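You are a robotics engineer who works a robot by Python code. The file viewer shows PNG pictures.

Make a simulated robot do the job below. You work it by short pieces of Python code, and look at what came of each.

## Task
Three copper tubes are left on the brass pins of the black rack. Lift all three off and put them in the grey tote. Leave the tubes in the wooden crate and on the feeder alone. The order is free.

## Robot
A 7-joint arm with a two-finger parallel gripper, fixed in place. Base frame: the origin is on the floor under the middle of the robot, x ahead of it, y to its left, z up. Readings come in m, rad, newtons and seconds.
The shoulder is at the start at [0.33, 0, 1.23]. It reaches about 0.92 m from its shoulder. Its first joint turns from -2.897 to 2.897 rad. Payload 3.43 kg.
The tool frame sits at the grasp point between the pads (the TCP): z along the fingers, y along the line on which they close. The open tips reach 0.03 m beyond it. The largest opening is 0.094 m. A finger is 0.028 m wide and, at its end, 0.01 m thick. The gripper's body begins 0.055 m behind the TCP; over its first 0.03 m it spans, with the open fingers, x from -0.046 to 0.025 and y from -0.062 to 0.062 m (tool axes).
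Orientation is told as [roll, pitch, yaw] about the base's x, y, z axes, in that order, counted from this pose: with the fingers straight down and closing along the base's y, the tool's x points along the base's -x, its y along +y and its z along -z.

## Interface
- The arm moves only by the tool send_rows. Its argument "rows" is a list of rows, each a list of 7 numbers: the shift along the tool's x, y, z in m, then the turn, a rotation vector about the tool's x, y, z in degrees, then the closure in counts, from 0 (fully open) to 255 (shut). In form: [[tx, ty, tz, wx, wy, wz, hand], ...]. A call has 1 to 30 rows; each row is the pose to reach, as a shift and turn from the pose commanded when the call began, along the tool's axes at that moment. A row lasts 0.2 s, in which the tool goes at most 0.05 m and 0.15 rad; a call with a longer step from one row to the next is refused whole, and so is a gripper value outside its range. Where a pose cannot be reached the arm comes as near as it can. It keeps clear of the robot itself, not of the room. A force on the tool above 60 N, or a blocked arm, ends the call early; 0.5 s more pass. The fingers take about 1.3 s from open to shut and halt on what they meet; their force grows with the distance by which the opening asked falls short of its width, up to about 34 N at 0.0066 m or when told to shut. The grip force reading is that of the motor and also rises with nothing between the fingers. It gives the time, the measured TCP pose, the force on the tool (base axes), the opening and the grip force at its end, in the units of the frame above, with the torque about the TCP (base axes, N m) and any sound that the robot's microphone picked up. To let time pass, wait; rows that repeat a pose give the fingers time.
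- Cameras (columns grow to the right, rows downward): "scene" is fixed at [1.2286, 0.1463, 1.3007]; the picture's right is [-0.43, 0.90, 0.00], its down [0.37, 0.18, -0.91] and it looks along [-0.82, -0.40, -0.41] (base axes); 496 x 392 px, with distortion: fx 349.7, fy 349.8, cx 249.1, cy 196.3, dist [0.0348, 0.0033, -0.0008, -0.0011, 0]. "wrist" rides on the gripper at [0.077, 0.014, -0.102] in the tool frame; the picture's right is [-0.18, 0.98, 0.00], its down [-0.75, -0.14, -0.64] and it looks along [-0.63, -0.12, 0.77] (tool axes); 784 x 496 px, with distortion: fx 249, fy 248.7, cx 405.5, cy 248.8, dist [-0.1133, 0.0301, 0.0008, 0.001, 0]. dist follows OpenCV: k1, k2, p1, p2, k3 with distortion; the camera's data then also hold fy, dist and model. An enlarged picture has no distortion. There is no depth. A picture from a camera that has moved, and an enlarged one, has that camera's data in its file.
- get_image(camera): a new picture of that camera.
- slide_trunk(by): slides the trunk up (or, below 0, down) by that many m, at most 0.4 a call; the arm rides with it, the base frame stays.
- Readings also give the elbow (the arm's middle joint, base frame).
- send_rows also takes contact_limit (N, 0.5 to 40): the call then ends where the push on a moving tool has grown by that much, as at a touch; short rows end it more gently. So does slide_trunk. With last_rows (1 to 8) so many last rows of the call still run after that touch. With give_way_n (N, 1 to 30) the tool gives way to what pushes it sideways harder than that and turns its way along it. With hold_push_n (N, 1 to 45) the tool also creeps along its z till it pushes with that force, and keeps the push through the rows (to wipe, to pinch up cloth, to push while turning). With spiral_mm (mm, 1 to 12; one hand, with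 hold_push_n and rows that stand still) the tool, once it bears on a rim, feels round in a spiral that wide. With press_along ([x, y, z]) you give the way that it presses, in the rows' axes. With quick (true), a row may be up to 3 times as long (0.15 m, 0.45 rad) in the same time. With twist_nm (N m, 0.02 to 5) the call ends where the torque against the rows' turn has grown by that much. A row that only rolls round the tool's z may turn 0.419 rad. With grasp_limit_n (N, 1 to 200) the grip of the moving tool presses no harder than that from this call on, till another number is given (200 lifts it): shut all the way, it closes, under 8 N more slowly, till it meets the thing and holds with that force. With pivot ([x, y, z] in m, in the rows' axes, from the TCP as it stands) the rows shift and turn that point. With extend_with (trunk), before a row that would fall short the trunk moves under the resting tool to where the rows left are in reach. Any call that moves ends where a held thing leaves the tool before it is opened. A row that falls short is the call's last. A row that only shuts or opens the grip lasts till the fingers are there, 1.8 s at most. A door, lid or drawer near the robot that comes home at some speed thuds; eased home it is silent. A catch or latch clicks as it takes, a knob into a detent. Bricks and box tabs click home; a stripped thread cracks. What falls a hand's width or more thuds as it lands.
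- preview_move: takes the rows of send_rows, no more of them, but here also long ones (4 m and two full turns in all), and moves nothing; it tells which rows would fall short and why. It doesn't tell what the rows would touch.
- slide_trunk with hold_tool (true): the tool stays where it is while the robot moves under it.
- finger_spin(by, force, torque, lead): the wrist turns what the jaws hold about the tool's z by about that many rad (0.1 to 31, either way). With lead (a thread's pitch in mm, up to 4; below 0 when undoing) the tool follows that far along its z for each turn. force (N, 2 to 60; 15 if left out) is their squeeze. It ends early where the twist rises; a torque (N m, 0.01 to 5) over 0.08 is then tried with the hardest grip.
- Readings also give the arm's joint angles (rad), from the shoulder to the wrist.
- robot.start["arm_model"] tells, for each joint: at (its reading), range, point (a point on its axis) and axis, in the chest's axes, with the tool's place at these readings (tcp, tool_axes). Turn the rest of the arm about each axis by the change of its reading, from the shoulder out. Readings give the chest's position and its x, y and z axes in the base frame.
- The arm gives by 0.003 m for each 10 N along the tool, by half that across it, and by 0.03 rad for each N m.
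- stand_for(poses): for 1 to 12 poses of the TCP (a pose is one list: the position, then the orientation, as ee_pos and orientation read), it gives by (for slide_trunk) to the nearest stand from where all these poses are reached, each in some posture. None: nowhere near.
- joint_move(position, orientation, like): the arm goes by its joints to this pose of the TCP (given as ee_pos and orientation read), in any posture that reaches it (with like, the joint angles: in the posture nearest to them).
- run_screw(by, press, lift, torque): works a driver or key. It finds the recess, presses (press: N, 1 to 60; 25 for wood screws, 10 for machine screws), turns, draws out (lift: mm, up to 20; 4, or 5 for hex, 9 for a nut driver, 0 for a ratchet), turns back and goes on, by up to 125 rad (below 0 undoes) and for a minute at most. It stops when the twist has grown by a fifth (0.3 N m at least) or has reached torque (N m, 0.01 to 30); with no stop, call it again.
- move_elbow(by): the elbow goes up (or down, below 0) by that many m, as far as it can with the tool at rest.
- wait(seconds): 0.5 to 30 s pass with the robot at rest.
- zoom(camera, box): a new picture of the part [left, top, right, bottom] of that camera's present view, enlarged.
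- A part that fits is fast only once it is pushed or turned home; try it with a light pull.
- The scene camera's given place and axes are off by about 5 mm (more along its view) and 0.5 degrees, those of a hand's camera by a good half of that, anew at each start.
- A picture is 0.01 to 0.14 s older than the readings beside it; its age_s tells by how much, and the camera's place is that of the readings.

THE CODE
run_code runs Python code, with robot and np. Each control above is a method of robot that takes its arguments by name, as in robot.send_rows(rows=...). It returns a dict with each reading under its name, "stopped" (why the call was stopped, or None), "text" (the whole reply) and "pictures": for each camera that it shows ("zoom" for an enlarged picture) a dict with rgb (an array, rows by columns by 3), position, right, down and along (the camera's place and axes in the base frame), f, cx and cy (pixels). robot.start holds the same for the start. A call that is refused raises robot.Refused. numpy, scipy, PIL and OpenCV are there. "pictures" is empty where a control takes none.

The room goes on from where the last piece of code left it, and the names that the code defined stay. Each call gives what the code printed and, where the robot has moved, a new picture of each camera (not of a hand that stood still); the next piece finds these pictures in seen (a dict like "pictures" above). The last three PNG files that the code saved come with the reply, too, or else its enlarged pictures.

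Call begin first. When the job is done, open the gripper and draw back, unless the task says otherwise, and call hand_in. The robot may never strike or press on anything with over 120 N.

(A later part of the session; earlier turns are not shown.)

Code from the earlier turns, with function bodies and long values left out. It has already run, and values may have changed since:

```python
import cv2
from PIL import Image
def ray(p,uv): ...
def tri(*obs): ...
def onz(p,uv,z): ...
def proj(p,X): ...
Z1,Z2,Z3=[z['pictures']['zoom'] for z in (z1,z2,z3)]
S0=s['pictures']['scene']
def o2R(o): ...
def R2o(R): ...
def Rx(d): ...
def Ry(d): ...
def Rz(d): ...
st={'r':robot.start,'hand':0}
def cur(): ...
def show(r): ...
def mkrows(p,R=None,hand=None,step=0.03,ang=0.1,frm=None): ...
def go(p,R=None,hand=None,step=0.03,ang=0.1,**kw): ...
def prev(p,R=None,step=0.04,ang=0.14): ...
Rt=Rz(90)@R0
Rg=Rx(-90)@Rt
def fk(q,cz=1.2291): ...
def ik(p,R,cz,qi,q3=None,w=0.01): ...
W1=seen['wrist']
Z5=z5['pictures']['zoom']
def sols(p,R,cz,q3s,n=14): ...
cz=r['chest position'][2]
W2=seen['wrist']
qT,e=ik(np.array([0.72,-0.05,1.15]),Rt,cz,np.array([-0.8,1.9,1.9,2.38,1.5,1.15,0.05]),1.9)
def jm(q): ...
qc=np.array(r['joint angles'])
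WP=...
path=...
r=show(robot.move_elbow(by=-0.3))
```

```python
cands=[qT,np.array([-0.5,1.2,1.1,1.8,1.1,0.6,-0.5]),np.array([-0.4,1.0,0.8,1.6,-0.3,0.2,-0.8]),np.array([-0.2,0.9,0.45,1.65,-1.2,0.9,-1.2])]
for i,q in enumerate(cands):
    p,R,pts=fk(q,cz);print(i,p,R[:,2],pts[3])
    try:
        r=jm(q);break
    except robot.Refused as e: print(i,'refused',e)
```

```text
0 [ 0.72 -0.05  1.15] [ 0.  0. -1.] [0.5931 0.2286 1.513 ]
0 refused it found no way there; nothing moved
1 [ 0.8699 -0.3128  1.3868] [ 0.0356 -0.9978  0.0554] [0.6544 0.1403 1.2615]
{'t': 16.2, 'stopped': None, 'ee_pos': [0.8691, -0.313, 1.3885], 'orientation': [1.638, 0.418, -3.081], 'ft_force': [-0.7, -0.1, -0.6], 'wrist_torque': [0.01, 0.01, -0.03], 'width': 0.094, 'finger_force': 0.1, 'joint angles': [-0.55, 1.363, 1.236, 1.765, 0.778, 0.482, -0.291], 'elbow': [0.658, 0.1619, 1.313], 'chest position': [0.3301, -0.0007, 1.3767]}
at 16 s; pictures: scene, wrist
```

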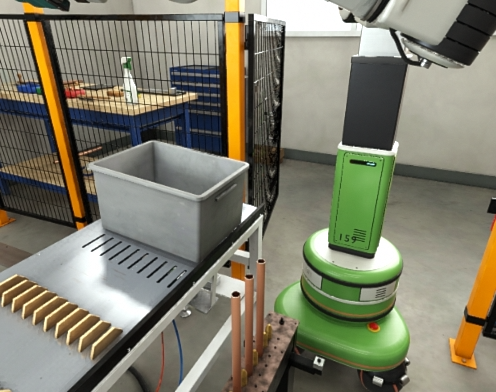

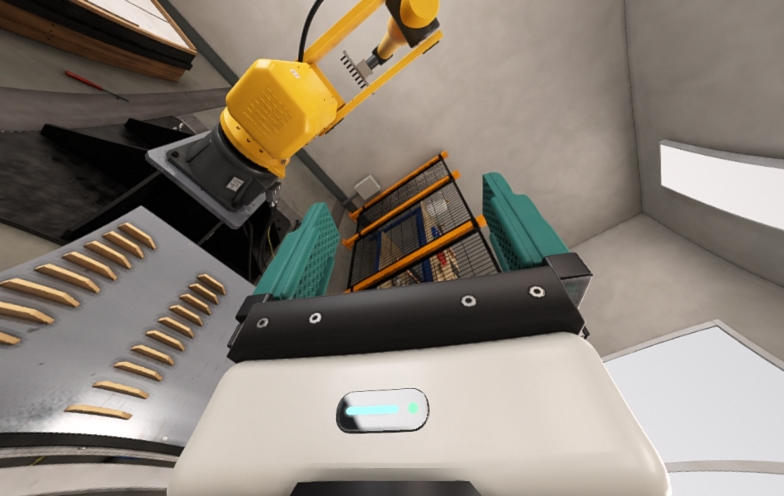

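```python
pv=prev([0.60,-0.42,1.20],Rt,step=0.03,ang=0.1)
if 'every row' in pv['text']:
    r=go([0.60,-0.42,1.20],Rt)
    r=show(robot.move_elbow(by=0.08))
```

```text
every row is in reach
{'t': 20.7, 'stopped': None, 'ee_pos': [0.6021, -0.4181, 1.199], 'orientation': [0.002, -0.005, 1.572], 'ft_force': [0.1, -0.3, -0.2], 'wrist_torque': [-0.02, -0.02, 0.0], 'width': 0.094, 'finger_force': 0.1, 'joint angles': [0.166, 1.894, 1.756, 1.997, 1.34, 1.281, -0.527], 'elbow': [0.6721, -0.0956, 1.4906], 'chest position': [0.3304, -0.0009, 1.3797]}
{'t': 21.8, 'stopped': None, 'ee_pos': [0.6023, -0.4185, 1.1992], 'orientation': [0.002, -0.003, 1.572], 'ft_force': [1.4, 0.7, 0.2], 'wrist_torque': [0.04, -0.04, 0.04], 'width': 0.094, 'finger_force': 0.0, 'joint angles': [0.227, 2.065, 1.915, 1.99, 1.208, 1.093, -0.468], 'elbow': [0.6483, -0.1082, 1.5436], 'chest position': [0.3304, -0.0012, 1.3796]}
at 22 s; pictures: scene, wrist
```

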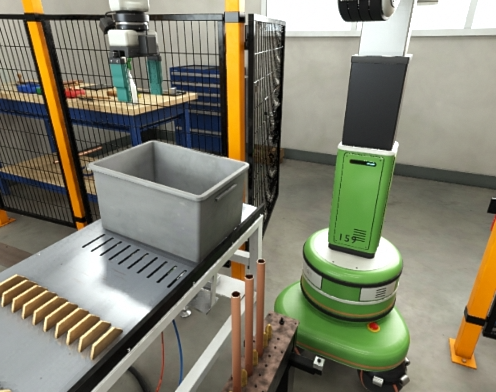

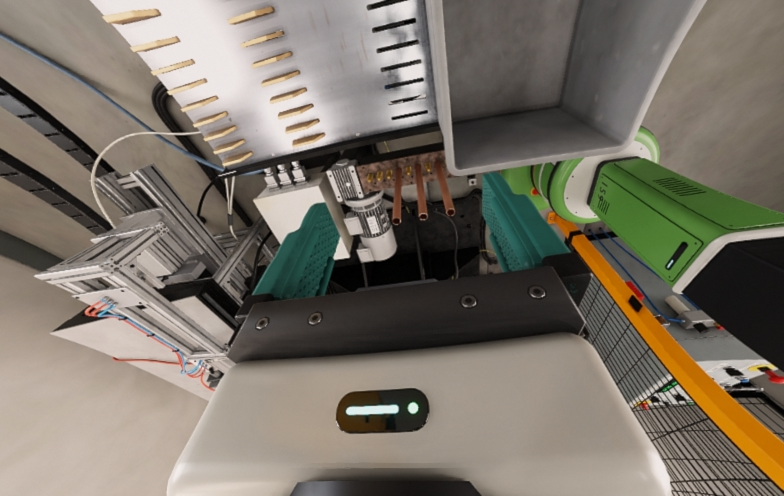

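```python
W3=seen['wrist']
Rv=Rx(-20)@Rt
pv=prev([0.42,-0.60,1.20],Rv,step=0.03,ang=0.1)
if 'every row' in pv['text']:
    r=go([0.42,-0.60,1.20],Rv)
```

```text
every row is in reach
{'t': 23.9, 'stopped': None, 'ee_pos': [0.4184, -0.603, 1.1995], 'orientation': [-0.002, 0.342, 1.575], 'ft_force': [0.2, -0.1, 0.4], 'wrist_torque': [0.05, -0.03, -0.01], 'width': 0.094, 'finger_force': 0.1, 'joint angles': [0.653, 1.831, 1.824, 1.829, 1.669, 1.059, -0.97], 'elbow': [0.596, -0.2476, 1.4652], 'chest position': [0.3303, -0.0011, 1.3795]}
at 24 s; pictures: scene, wrist
```

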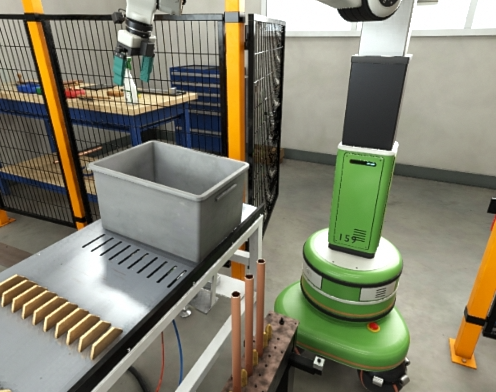

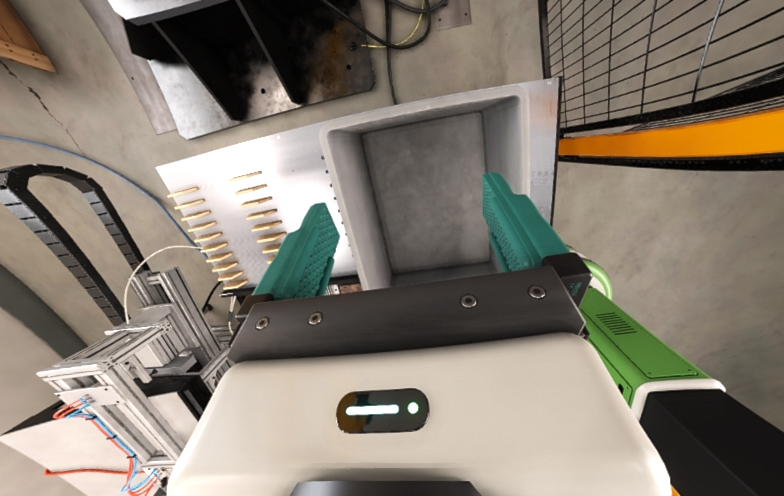

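```python
W4=seen['wrist']
ZA=robot.zoom(camera='wrist',box=[290,70,570,310])['pictures']['zoom']
r=go([0.36,-0.60,1.13],Rt)
ZB=robot.zoom(camera='wrist',box=[200,0,580,240])['pictures']['zoom']
```

```text
{'t': 25.2, 'stopped': None, 'ee_pos': [0.3597, -0.5974, 1.1286], 'orientation': [-0.002, 0.007, 1.566], 'ft_force': [-1.6, -0.1, -0.3], 'wrist_torque': [0.03, 0.01, -0.02], 'width': 0.094, 'finger_force': 0.1, 'joint angles': [0.902, 1.719, 1.871, 1.566, 1.419, 1.272, -0.848], 'elbow': [0.5308, -0.3112, 1.4224], 'chest position': [0.3304, -0.001, 1.3795]}
at 25 s; pictures: scene, wrist, 040_zoom.png, 042_zoom.png
```

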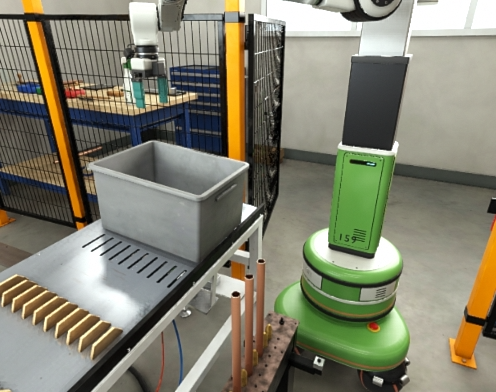

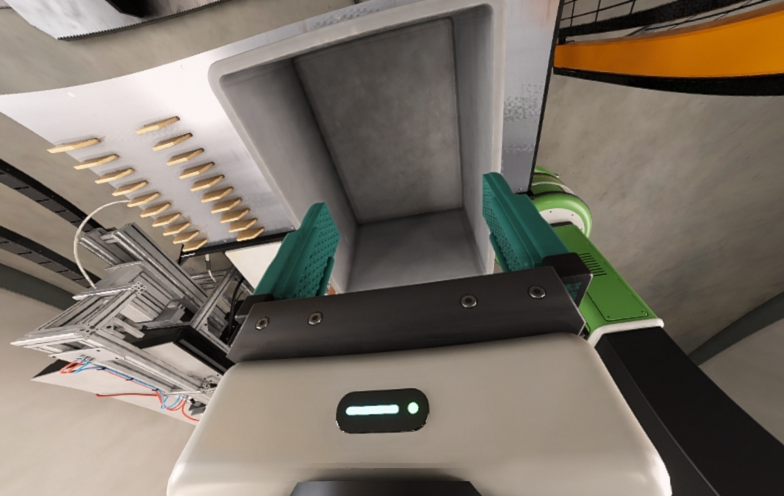

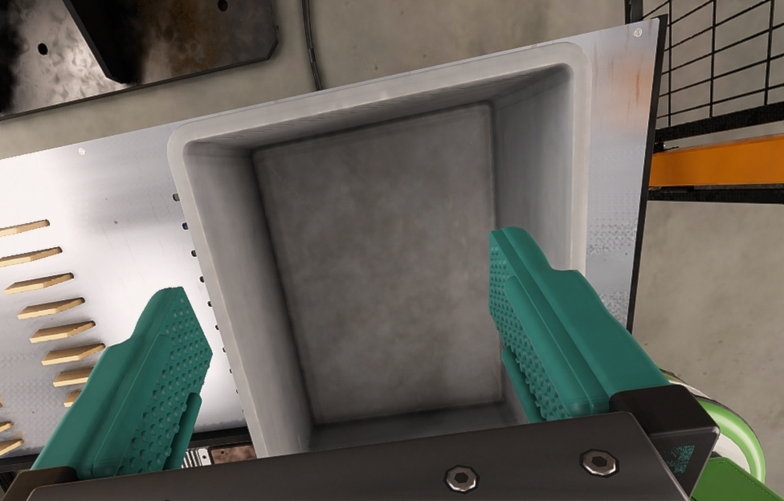

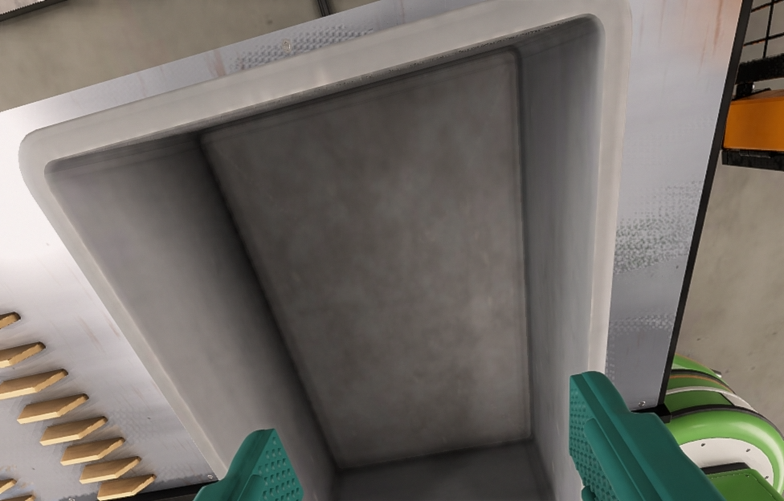

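```python
W5=seen['wrist']
print('floor x+y-',tri((ZA,(253,150)),(ZB,(200,134))))
print('floor x-y-',tri((ZA,(492,100)),(ZB,(518,44))))
print('floor x+y+',tri((ZA,(314,424)),(ZB,(338,470))))
print('floor x-y+',tri((ZA,(503,400)),(ZB,(531,438))),tri((ZA,(503,400)),(ZB,(531,438)),(W3,(561,107))))
print('rim in x+y-',tri((ZA,(186,143)),(ZB,(47,165))),tri((ZA,(186,143)),(ZB,(47,165)),(Z3,(66,101))))
print('rim in x-y-',tri((ZA,(570,66)),(ZB,(598,17))),tri((ZA,(570,66)),(ZB,(598,17)),(Z3,(196,52))))
print('rim in x+y+',tri((W3,(458,168)),(W1,(190,120)),(W2,(245,103))))
print('rim in x-y+',tri((W3,(622,148)),(Z3,(405,101))))
print('table screw',tri((ZA,(82,151)),(W5,(71,95))),tri((ZA,(638,33)),(S0,(128,150))))
print('tube tops',[tri((Z5,a),(W3,b)) for a,b in [((342,197),(451,213)),((381,326),(423,217)),((412,431),(396,221))]])
```

```text
floor x+y- (array([ 0.5244, -0.7124,  0.7509]), [0.002, 0.002])
floor x-y- (array([ 0.2734, -0.7128,  0.7736]), [0.0011, 0.0011])
floor x+y+ (array([ 0.5247, -0.3633,  0.7231]), [0.002, 0.002])
floor x-y+ (array([ 0.2718, -0.3721,  0.738 ]), [0.0001, 0.0001]) (array([ 0.2636, -0.3496,  0.7014]), [0.0049, 0.0029, 0.0054])
rim in x+y- (array([ 0.5291, -0.7007,  0.9501]), [0.0018, 0.0018]) (array([ 0.5283, -0.7007,  0.9525]), [0.0014, 0.0022, 0.0008])
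rim in x-y- (array([ 0.274 , -0.6978,  0.973 ]), [0.0006, 0.0006]) (array([ 0.2682, -0.7005,  0.9535]), [0.0012, 0.0015, 0.0012])
rim in x+y+ (array([ 0.5307, -0.3321,  0.921 ]), [0.0005, 0.0021, 0.0022])
rim in x-y+ (array([ 0.275 , -0.3293,  0.9295]), [0.0, 0.0])
table screw (array([ 0.5432, -0.6935,  1.0686]), [0.0041, 0.0041]) (array([ 0.2681, -0.7477,  0.9398]), [0.057, 0.057])
tube tops [(array([ 0.5339, -0.15  ,  0.7681]), [0.0007, 0.0007]), (array([ 0.6046, -0.1497,  0.7664]), [0.0005, 0.0005]), (array([ 0.6745, -0.1497,  0.7656]), [0.0006, 0.0006])]
at 25 s; pictures: none, as the robot has not moved
```

```python
Rv2=Ry(15)@Rx(-12)@Rt
pv=prev([0.50,-0.62,1.15],Rv2,step=0.03,ang=0.1)
r=go([0.50,-0.62,1.15],Rv2)
W6=robot.get_image(camera='wrist')['pictures']['wrist']
ZC=robot.zoom(camera='wrist',box=[250,10,610,270])['pictures']['zoom']
Rv3=Ry(-15)@Rx(-5)@Rt
pv=prev([0.30,-0.56,1.17],Rv3,step=0.03,ang=0.1)
r=go([0.30,-0.56,1.17],Rv3)
ZD=robot.zoom(camera='wrist',box=[200,0,580,250])['pictures']['zoom']
```

```text
every row is in reach
{'t': 26.7, 'stopped': None, 'ee_pos': [0.5001, -0.6201, 1.1486], 'orientation': [0.273, 0.202, 1.624], 'ft_force': [0.0, 0.5, -0.3], 'wrist_torque': [-0.02, -0.02, 0.0], 'width': 0.094, 'finger_force': 0.0, 'joint angles': [0.609, 1.63, 1.723, 1.45, 1.346, 1.122, -0.463], 'elbow': [0.6145, -0.2437, 1.3956], 'chest position': [0.3302, -0.0013, 1.3795]}
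every row is in reach
{'t': 28.8, 'stopped': None, 'ee_pos': [0.3014, -0.5625, 1.17], 'orientation': [-0.27, 0.08, 1.552], 'ft_force': [-0.7, -0.1, -0.6], 'wrist_torque': [0.01, 0.0, 0.01], 'width': 0.094, 'finger_force': 0.1, 'joint angles': [1.019, 1.868, 1.927, 1.792, 1.531, 1.386, -1.189], 'elbow': [0.4893, -0.3245, 1.4733], 'chest position': [0.3304, -0.0012, 1.3794]}
at 29 s; pictures: scene, wrist, 047_zoom.png, 050_zoom.png
```

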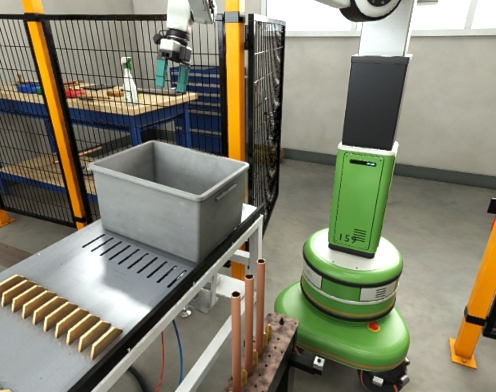

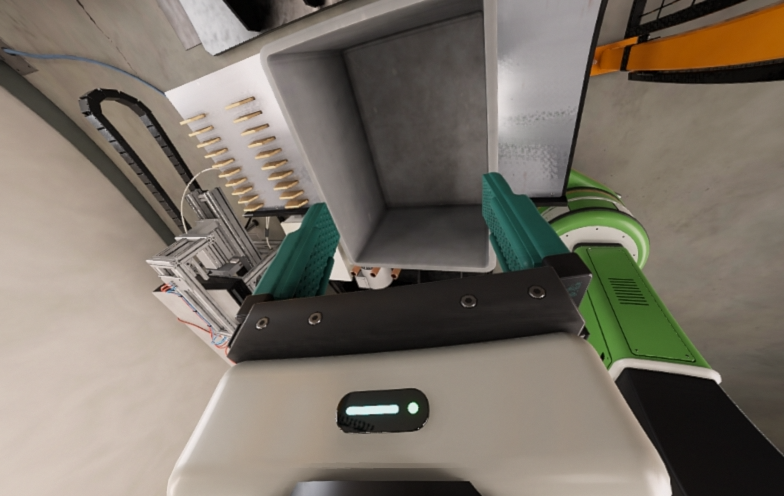

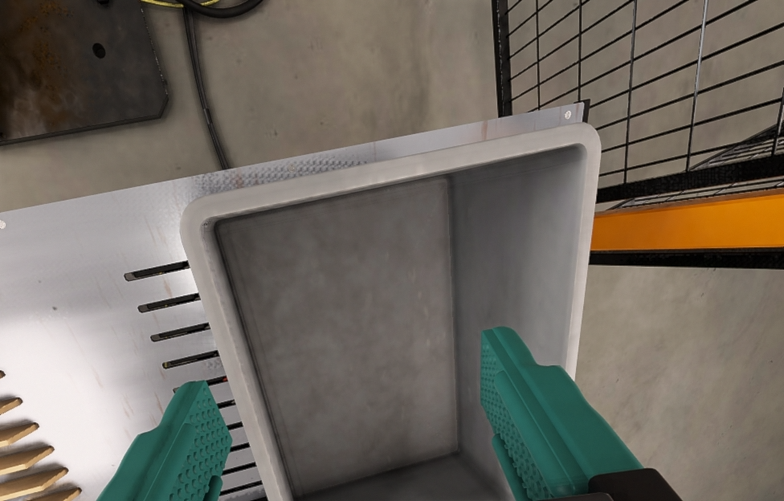

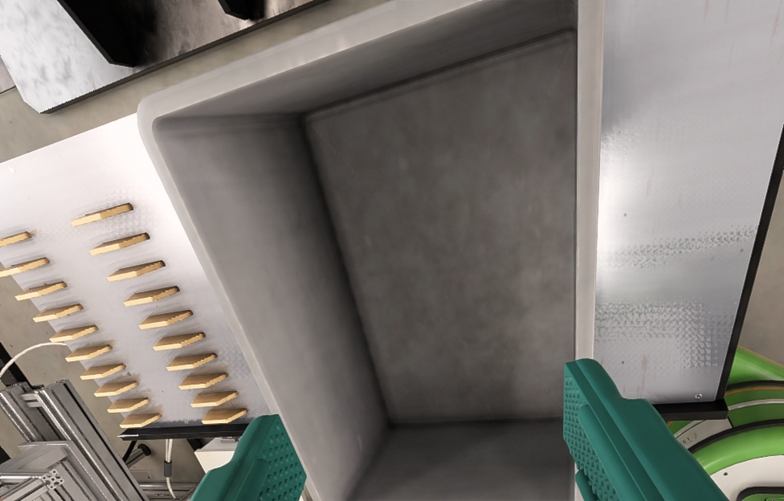

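```python
W7=seen['wrist']
print('floor x+y-',tri((ZA,(253,150)),(ZB,(200,134)),(ZD,(304,116)),(ZC,(216,224))))
print('floor x-y-',tri((ZA,(492,100)),(ZB,(518,44)),(ZC,(450,174)),(ZD,(577,27))))
print('floor x+y+',tri((ZA,(314,424)),(ZB,(338,470)),(ZD,(390,424))),tri((ZA,(314,424)),(ZB,(338,470)),(ZD,(390,424)),(ZC,(296,498))))
print('floor x-y+',tri((ZA,(503,400)),(ZB,(531,438)),(W3,(561,107)),(ZC,(459,452))))
print('rim in x+y-',tri((ZA,(186,143)),(ZB,(47,165)),(ZC,(204,222)),(ZD,(155,120))))
print('rim in x-y-',tri((ZA,(570,66)),(ZB,(598,17)),(ZC,(584,146))))
print('rim in x+y+',tri((W3,(458,168)),(W7,(358,261))))
print('rim in x-y+',tri((W3,(622,148)),(W7,(488,265))))
print('screw',tri((ZA,(638,33)),(ZC,(568,115))),tri((ZA,(82,151)),(ZC,(2,224))),tri((ZB,(642,404)),(ZD,(698,397))))
```

```text
floor x+y- (array([ 0.5288, -0.7129,  0.7374]), [0.0032, 0.0015, 0.0008, 0.0011])
floor x-y- (array([ 0.2678, -0.7156,  0.7411]), [0.0027, 0.0011, 0.0009, 0.0014])
floor x+y+ (array([ 0.5255, -0.3612,  0.7212]), [0.0028, 0.0015, 0.002]) (array([ 0.5263, -0.3596,  0.7195]), [0.0033, 0.0016, 0.0014, 0.0018])
floor x-y+ (array([ 0.2637, -0.3498,  0.7025]), [0.0051, 0.003, 0.0052, 0.0009])
rim in x+y- (array([ 0.5306, -0.7006,  0.9479]), [0.0022, 0.0015, 0.0008, 0.0003])
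rim in x-y- (array([ 0.2661, -0.7008,  0.9479]), [0.0016, 0.0015, 0.0004])
rim in x+y+ (array([ 0.5299, -0.3284,  0.9127]), [0.0004, 0.0004])
rim in x-y+ (array([ 0.2629, -0.3252,  0.9109]), [0.0042, 0.0042])
screw (array([ 0.1188, -0.7515,  0.7321]), [0.0013, 0.0013]) (array([ 0.7224, -0.7471,  0.7403]), [0.0017, 0.0017]) (array([ 0.1213, -0.3612,  0.6824]), [0.0007, 0.0007])
at 29 s; pictures: none, as the robot has not moved
```

```python
pv=prev([0.62,-0.35,1.17],Rt,step=0.03,ang=0.1)
if 'every row' in pv['text']:
    r=go([0.62,-0.35,1.17],Rt)
    pv=prev([0.674,-0.04,1.02],Rg,step=0.03,ang=0.1)
    q=np.array(r['joint angles'])
    p0,Rc=cur()
    for t in np.linspace(0,1,6):
        q,e=ik(p0+(np.array([0.674,-0.04,1.02])-p0)*t,Rx(-90*t)@Rt,1.38,q,w=0.02);print(np.round(q,2),round(e,4),fk(q,1.38)[2][3])
```

```text
every row is in reach
{'t': 31.8, 'stopped': None, 'ee_pos': [0.6187, -0.3502, 1.1678], 'orientation': [0.003, 0.0, 1.568], 'ft_force': [-0.2, -0.7, -0.1], 'wrist_torque': [0.02, 0.0, -0.01], 'width': 0.094, 'finger_force': 0.1, 'joint angles': [-0.019, 1.869, 1.792, 2.173, 1.436, 1.222, -0.524], 'elbow': [0.689, -0.0325, 1.4786], 'chest position': [0.3303, -0.0003, 1.3781]}
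every row is in reach
[-0.01  1.87  1.8   2.17  1.44  1.22 -0.53] 0.0 [ 0.6872 -0.0303  1.4807]
[-0.38  1.7   1.85  2.43  1.86  1.01 -0.55] 0.0 [0.6858 0.1037 1.4193]
[-0.76  1.51  2.01  2.51  2.16  0.77 -0.33] 0.0 [0.6205 0.2306 1.3404]
[-1.    1.54  2.25  2.44  2.12  0.23  0.02] 0.0 [0.5541 0.2966 1.346 ]
[-1.47  1.01  1.96  2.22  1.18  0.81  1.15] 0.0001 [0.3957 0.3017 1.1701]
[-1.62  0.77  1.85  1.85  0.85  1.23  1.55] 0.0 [0.3541 0.2526 1.1062]
at 32 s; pictures: scene, wrist
```

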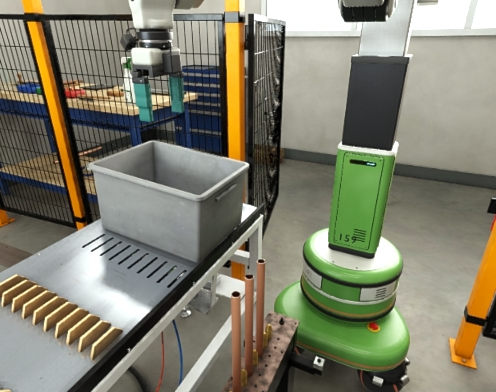

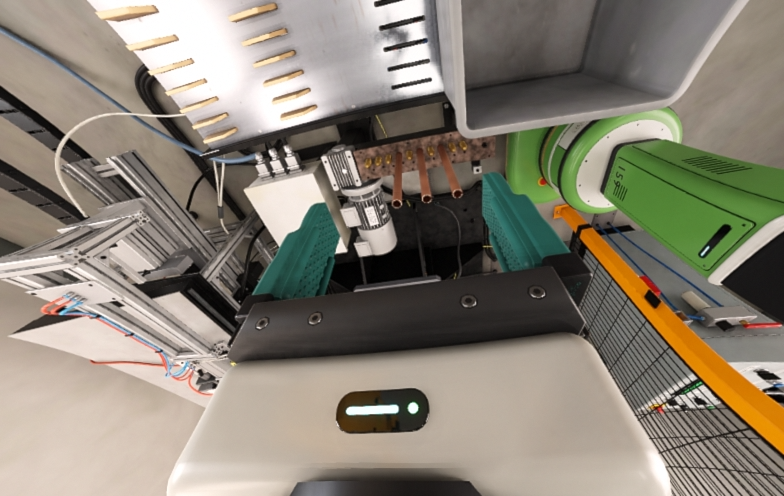

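```python
ZH=robot.zoom(camera='scene',box=[80,0,240,130])['pictures']['zoom']
r=go([0.674,-0.04,1.02],Rg)
```

```text
{'t': 36.0, 'stopped': None, 'ee_pos': [0.6732, -0.0383, 1.0221], 'orientation': [-1.684, 1.565, -0.108], 'ft_force': [-0.1, 0.5, -0.1], 'wrist_torque': [-0.01, 0.0, 0.02], 'width': 0.094, 'finger_force': 0.2, 'joint angles': [-1.576, 0.859, 1.89, 1.852, 0.747, 1.152, 1.627], 'elbow': [0.3636, 0.2744, 1.1286], 'chest position': [0.3302, 0.0, 1.3778]}
at 36 s; pictures: scene, wrist, 056_zoom.png
```

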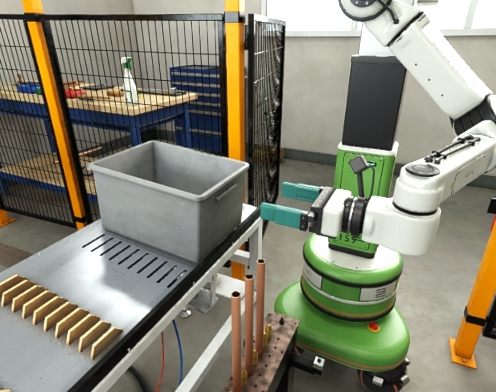

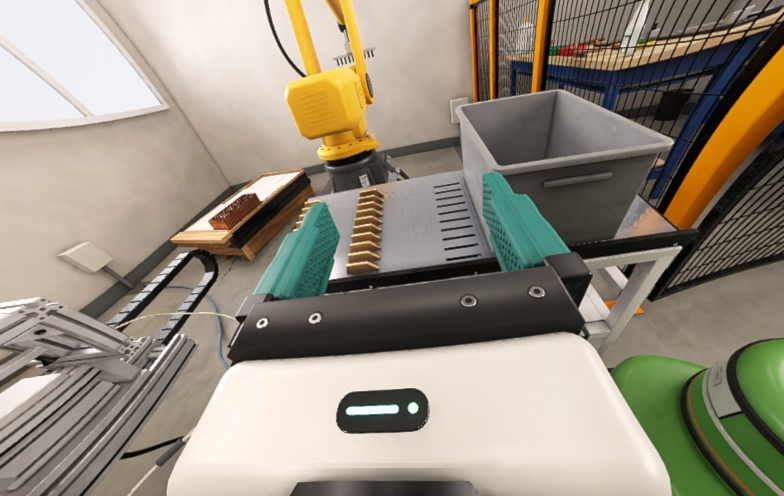

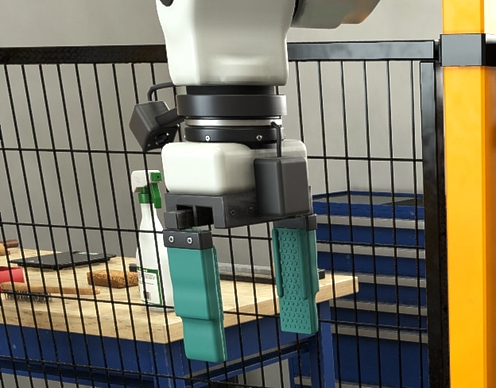

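```python
r=show(robot.slide_trunk(by=-0.25))
W8=robot.get_image(camera='wrist')['pictures']['wrist']
Image.fromarray(W8['rgb']).save('w8.png')
if not r['stopped']:
    r=show(robot.slide_trunk(by=-0.10,contact_limit=15))
```

```text
{'t': 39.6, 'stopped': None, 'ee_pos': [0.6731, -0.0396, 0.7729], 'orientation': [2.367, 1.566, -2.342], 'ft_force': [1.3, 0.2, 0.4], 'wrist_torque': [-0.02, 0.0, 0.02], 'width': 0.094, 'finger_force': 0.1, 'joint angles': [-1.573, 0.857, 1.888, 1.847, 0.744, 1.154, 1.621], 'elbow': [0.3669, 0.2709, 0.8774], 'chest position': [0.3296, -0.0007, 1.1316]}
{'t': 46.3, 'stopped': None, 'ee_pos': [0.6723, -0.0397, 0.673], 'orientation': [2.299, 1.566, -2.411], 'ft_force': [0.1, 0.5, -0.6], 'wrist_torque': [0.01, -0.02, 0.03], 'width': 0.094, 'finger_force': 0.1, 'joint angles': [-1.571, 0.859, 1.89, 1.845, 0.742, 1.152, 1.625], 'elbow': [0.3649, 0.2705, 0.7772], 'chest position': [0.3308, -0.0006, 1.0303]}
at 46 s; pictures: scene, wrist, w8.png
```

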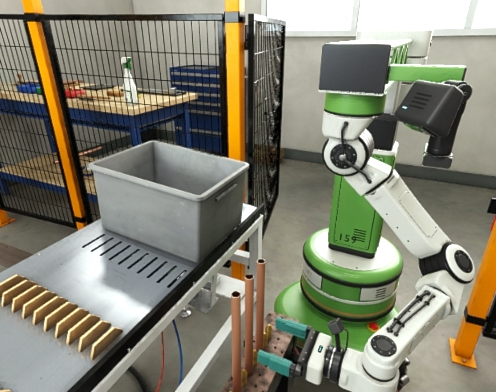

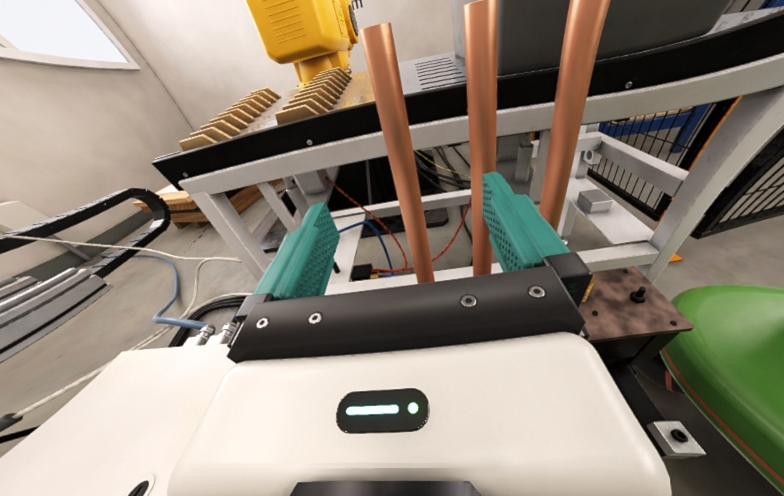

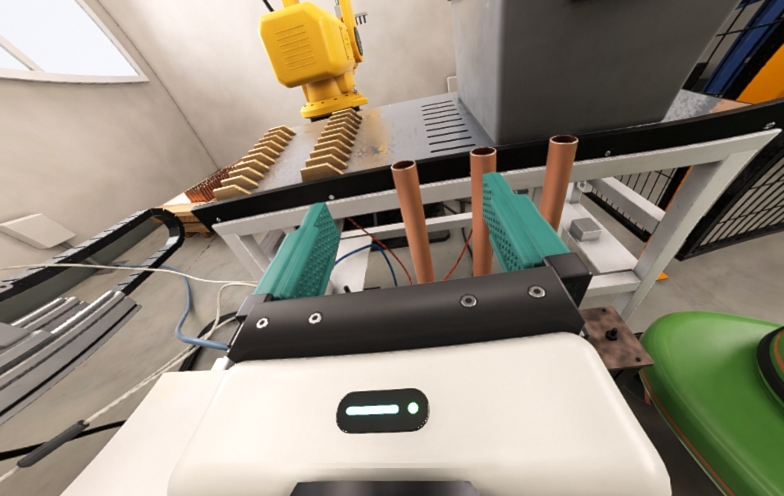

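```python
W9=seen['wrist']
print([tri((Z5,a),(W8,b)) for a,b in [((342,197),(563,139)),((381,326),(483,151)),((412,431),(403.5,164.5))]])
def overlay(P,segs,name,box=None,sc=2):
    im=cv2.resize(np.ascontiguousarray(P['rgb']),None,fx=sc,fy=sc,interpolation=cv2.INTER_CUBIC)
    for a,b in segs:
        for t in np.linspace(0,1,25):
            u=(proj(P,np.array(a)+(np.array(b)-np.array(a))*t)+0.5)*sc-0.5
            if np.all(np.abs(u)<5000): cv2.circle(im,(int(round(u[0])),int(round(u[1]))),1,(0,255,0),-1)
    if box: im=im[box[1]*sc:box[3]*sc,box[0]*sc:box[2]*sc]
    Image.fromarray(im).save(name)
TX=[0.5346,0.6046,0.6745];TY=-0.1496
overlay(W9,[((x+d,TY,0.44),(x+d,TY,0.767)) for x in TX for d in(-0.011,0.011)],'o.png',[280,0,640,310],3)
zz=robot.zoom(camera='scene',box=[220,280,420,392])
Image.fromarray(zz['pictures']['zoom']['rgb']).save('z.png')
```

```text
[(array([ 0.5359, -0.15  ,  0.7713]), [0.0015, 0.0015]), (array([ 0.6053, -0.1488,  0.7714]), [0.001, 0.001]), (array([ 0.6741, -0.1484,  0.7713]), [0.0007, 0.0007])]
at 46 s; pictures: o.png, z.png
```

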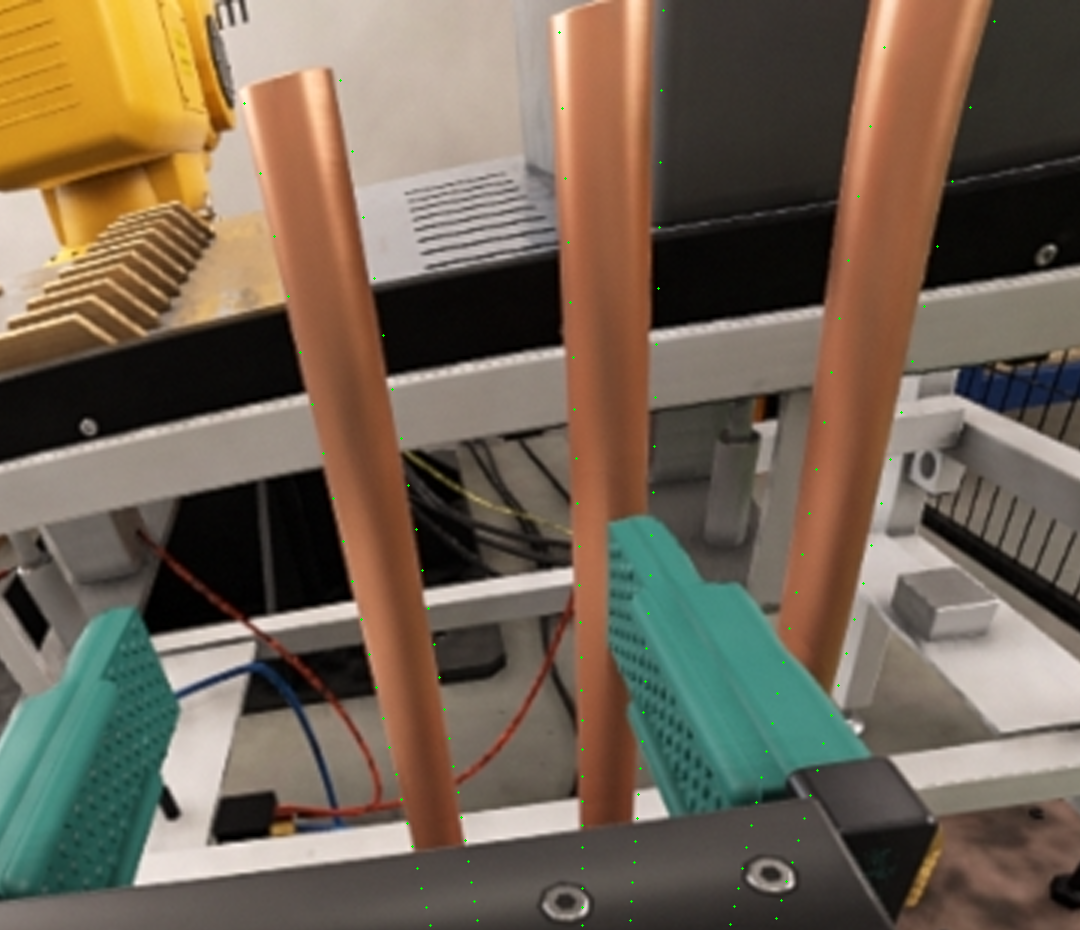

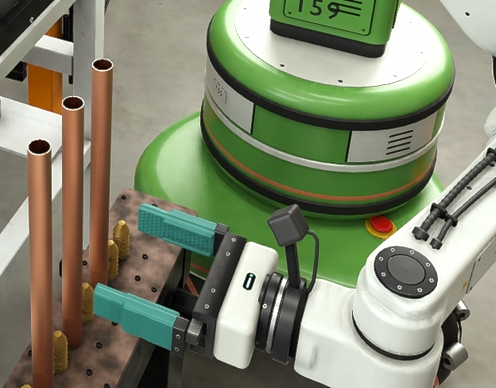

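```python
r=show(robot.slide_trunk(by=-0.065,contact_limit=15))
GZ=0.607
r=go([0.6742,-0.08,GZ],Rg,hand=105,step=0.015)
r=go([0.6742,-0.135,GZ],Rg,step=0.01,contact_limit=6)
```

```text
{'t': 50.8, 'stopped': None, 'ee_pos': [0.6732, -0.0398, 0.6072], 'orientation': [2.334, 1.565, -2.376], 'ft_force': [0.3, 0.0, -0.4], 'wrist_torque': [0.01, -0.02, 0.03], 'width': 0.094, 'finger_force': 0.1, 'joint angles': [-1.571, 0.855, 1.89, 1.838, 0.744, 1.157, 1.63], 'elbow': [0.3664, 0.2739, 0.7143], 'chest position': [0.3294, -0.0001, 0.9671]}
{'t': 52.0, 'stopped': None, 'ee_pos': [0.6753, -0.0795, 0.6058], 'orientation': [-1.445, 1.565, 0.126], 'ft_force': [-0.8, 0.0, -0.2], 'wrist_torque': [-0.01, 0.01, 0.0], 'width': 0.0548, 'finger_force': 0.1, 'joint angles': [-1.527, 0.827, 1.918, 1.89, 0.792, 1.056, 1.606], 'elbow': [0.376, 0.2642, 0.7043], 'chest position': [0.3294, -0.0001, 0.9671]}
{'t': 54.6, 'stopped': None, 'ee_pos': [0.6728, -0.1347, 0.6082], 'orientation': [-1.428, 1.567, 0.145], 'ft_force': [0.7, 0.2, -0.2], 'wrist_torque': [0.01, 0.0, 0.01], 'width': 0.0548, 'finger_force': 0.0, 'joint angles': [-1.457, 0.796, 1.957, 1.951, 0.855, 0.918, 1.562], 'elbow': [0.3946, 0.2475, 0.7002], 'chest position': [0.3294, -0.0001, 0.9671]}
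at 55 s; pictures: scene, wrist
```

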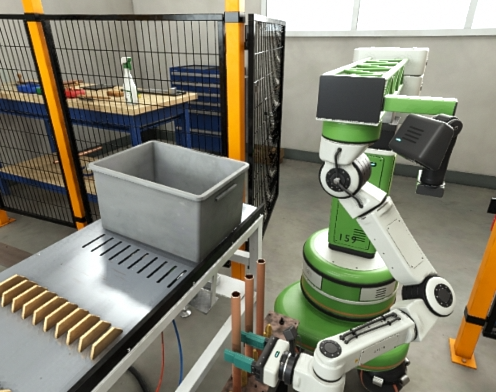

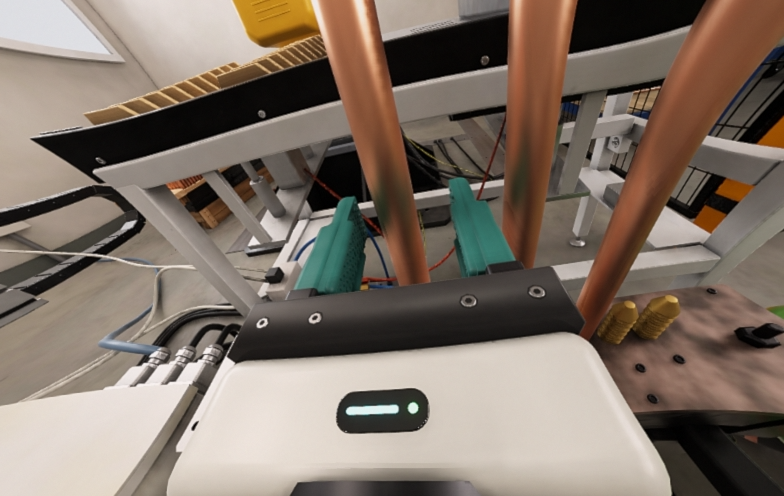

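```python
P=seen['wrist'];p,R=cur();w=st['r']['width']
segs=[((TX[2]+d,TY,0.55),(TX[2]+d,TY,0.767)) for d in(-0.0108,0.0108)]
for s_ in(-1,1):
    segs.append((p+R@[0.014,s_*w/2,0.03],p+R@[-0.014,s_*w/2,0.03]))
    segs.append((p+R@[0.014,s_*w/2,0.03],p+R@[0.014,s_*w/2,-0.03]))
overlay(P,segs,'o.png',[290,100,530,310],4)
```

```text
at 55 s; pictures: o.png
```

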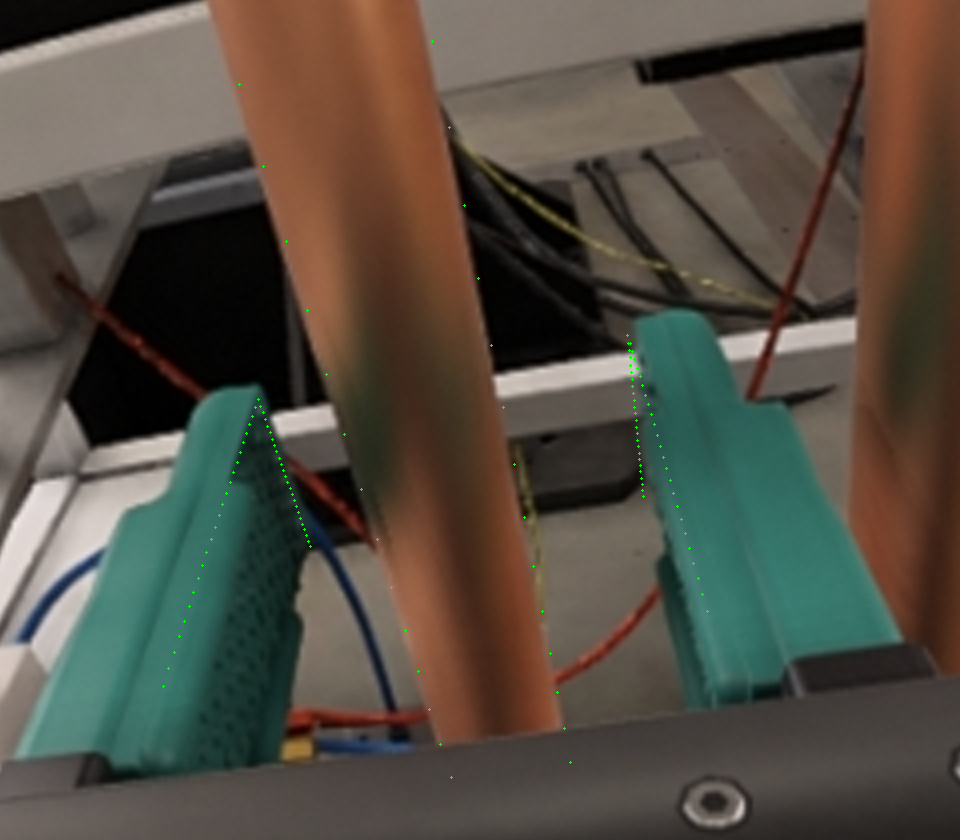

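```python
r=show(robot.send_rows(rows=[[0,-0.002,0,0,0,0,105]]*2))
r=show(robot.send_rows(rows=[[0,0,0,0,0,0,170]]*1))
r=show(robot.send_rows(rows=[[0,0,0,0,0,0,255]]*4,grasp_limit_n=30));st['hand']=255
print(r['text'])
```

```text
{'t': 55.0, 'stopped': None, 'ee_pos': [0.6743, -0.1351, 0.6079], 'orientation': [-1.439, 1.567, 0.136], 'ft_force': [0.5, -0.3, 0.5], 'wrist_torque': [0.01, -0.04, 0.05], 'width': 0.0548, 'finger_force': 0.1, 'joint angles': [-1.45, 0.794, 1.95, 1.944, 0.855, 0.922, 1.562], 'elbow': [0.3967, 0.2483, 0.6982], 'chest position': [0.3294, -0.0001, 0.9671]}
{'t': 56.0, 'stopped': None, 'ee_pos': [0.6744, -0.1351, 0.6075], 'orientation': [2.312, 1.565, -2.398], 'ft_force': [-0.1, 1.1, 0.1], 'wrist_torque': [0.0, 0.0, 0.01], 'width': 0.0311, 'finger_force': 0.0, 'joint angles': [-1.45, 0.792, 1.95, 1.941, 0.85, 0.923, 1.559], 'elbow': [0.3977, 0.2483, 0.6976], 'chest position': [0.3294, -0.0001, 0.9671]}
{'t': 57.6, 'stopped': None, 'ee_pos': [0.6748, -0.1349, 0.6082], 'orientation': [2.774, 1.568, -1.935], 'ft_force': [0.8, 0.8, 1.6], 'wrist_torque': [-0.01, -0.07, 0.05], 'width': 0.0215, 'finger_force': 28.9, 'joint angles': [-1.45, 0.792, 1.948, 1.943, 0.852, 0.923, 1.56], 'elbow': [0.3977, 0.2483, 0.6976], 'chest position': [0.3294, -0.0001, 0.9671]}
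t: 57.6
ee_pos: [0.6748, -0.1349, 0.6082]
orientation: [2.774, 1.568, -1.935]
ft_force: [0.8, 0.8, 1.6]
mean force: [0.56, 0.12, 0.9]
wrist_torque: [-0.01, -0.07, 0.05]
width: 0.0215
finger_force: 28.9
joint angles: [-1.45, 0.792, 1.948, 1.943, 0.852, 0.923, 1.56]
elbow: [0.3977, 0.2483, 0.6976]
joints allow a turn about the tool's z of: [1.745, -5.76]
trunk travel left (down, up): [-0.16, 0.45]
chest position: [0.3294, -0.0001, 0.9671]
chest axes: [[1.0, 0.0, -0.0001], [0.0, 1.0, -0.0001], [0.0001, 0.0001, 1.0]]
at 58 s; pictures: scene, wrist
```

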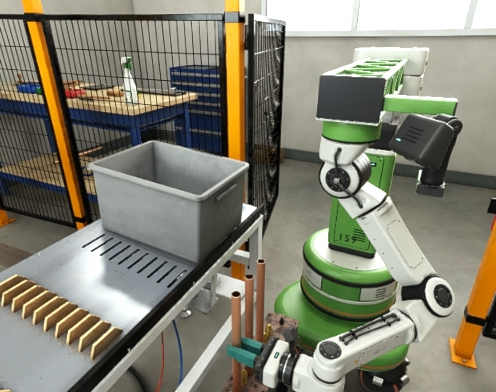

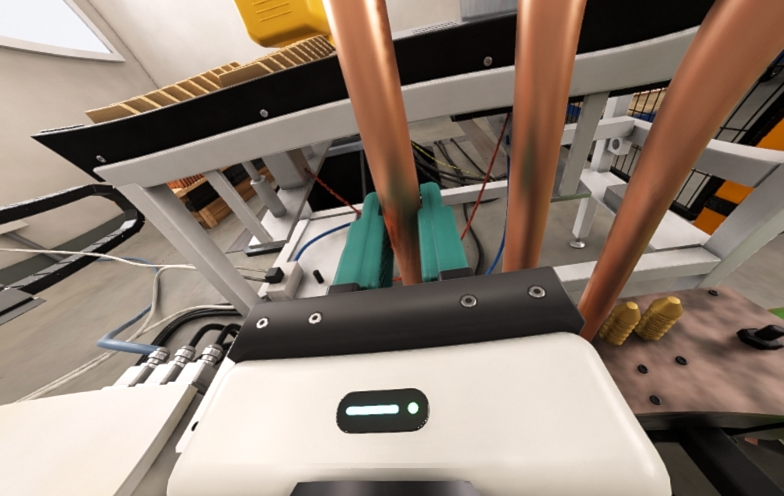

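```python
r=show(robot.send_rows(rows=[[0.005*k,0,0,0,0,0,255] for k in range(1,7)],contact_limit=15));print(r['text'] if r['stopped'] else '')
if not r['stopped']:
    r=show(robot.send_rows(rows=[[0.005*k,0,0,0,0,0,255] for k in range(1,13)],contact_limit=15))
zz=robot.zoom(camera='scene',box=[190,240,330,392])
```

```text
{'t': 59.9, 'stopped': None, 'ee_pos': [0.676, -0.135, 0.6374], 'orientation': [0.553, 1.566, 2.121], 'ft_force': [0.2, -0.4, -1.5], 'wrist_torque': [-0.09, -0.05, 0.0], 'width': 0.0215, 'finger_force': 29.0, 'joint angles': [-1.436, 0.841, 1.922, 2.018, 0.846, 0.883, 1.491], 'elbow': [0.4021, 0.2578, 0.7121], 'chest position': [0.3295, -0.0001, 0.9671]}

{'t': 62.7, 'stopped': None, 'ee_pos': [0.6766, -0.1346, 0.6964], 'orientation': [0.582, 1.567, 2.146], 'ft_force': [0.3, 0.4, -2.1], 'wrist_torque': [0.02, -0.01, -0.01], 'width': 0.0215, 'finger_force': 28.7, 'joint angles': [-1.421, 0.92, 1.848, 2.166, 0.845, 0.806, 1.34], 'elbow': [0.4068, 0.2816, 0.7336], 'chest position': [0.3293, 0.001, 0.9652]}
at 63 s; pictures: scene, wrist, 074_zoom.png
```

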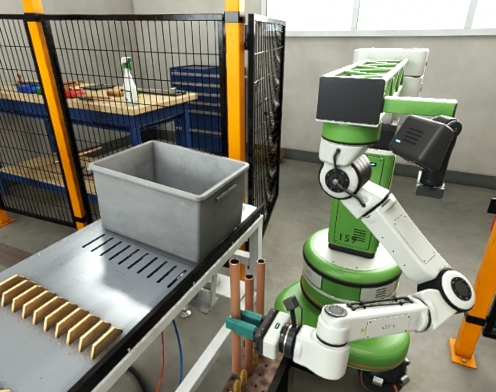

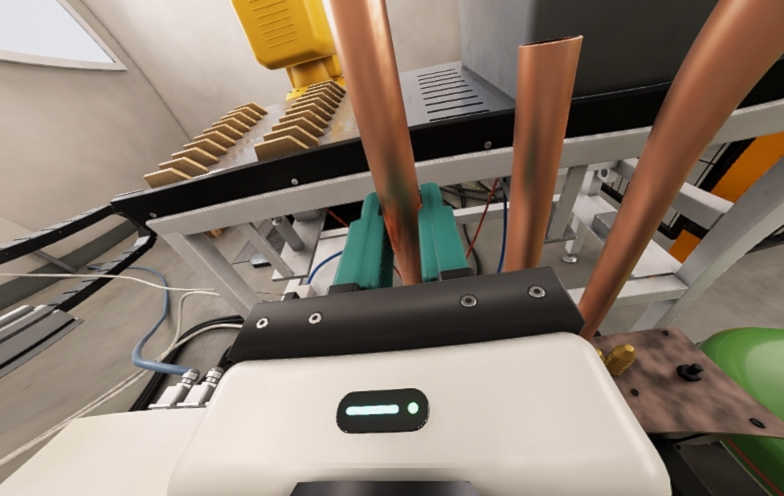

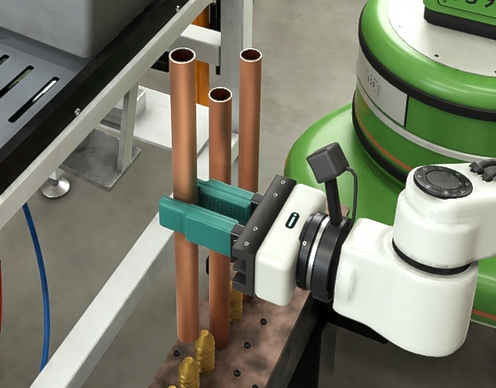

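```python
r=show(robot.slide_trunk(by=0.4))
ZT=robot.zoom(camera='scene',box=[130,40,330,270])['pictures']['zoom']
p,R=cur()
c=p+R@[0,0,0.0148]
overlay(ZT,[(c+R@[0.163,0,-0.02],c+R@[0.163,0,0.02]),(c+R@[-0.167,0,-0.02],c+R@[-0.167,0,0.02]),(c+R@[-0.167,0,0],c+R@[0.163,0,0])],'o.png',None,3)
```

```text
{'t': 67.9, 'stopped': None, 'ee_pos': [0.6773, -0.1333, 1.0972], 'orientation': [0.542, 1.561, 2.112], 'ft_force': [0.1, -0.5, -2.0], 'wrist_torque': [0.0, -0.02, -0.03], 'width': 0.0215, 'finger_force': 28.9, 'joint angles': [-1.422, 0.922, 1.847, 2.168, 0.845, 0.808, 1.339], 'elbow': [0.4072, 0.2816, 1.1291], 'chest position': [0.3299, -0.0003, 1.3628]}
at 68 s; pictures: scene, wrist, o.png
```

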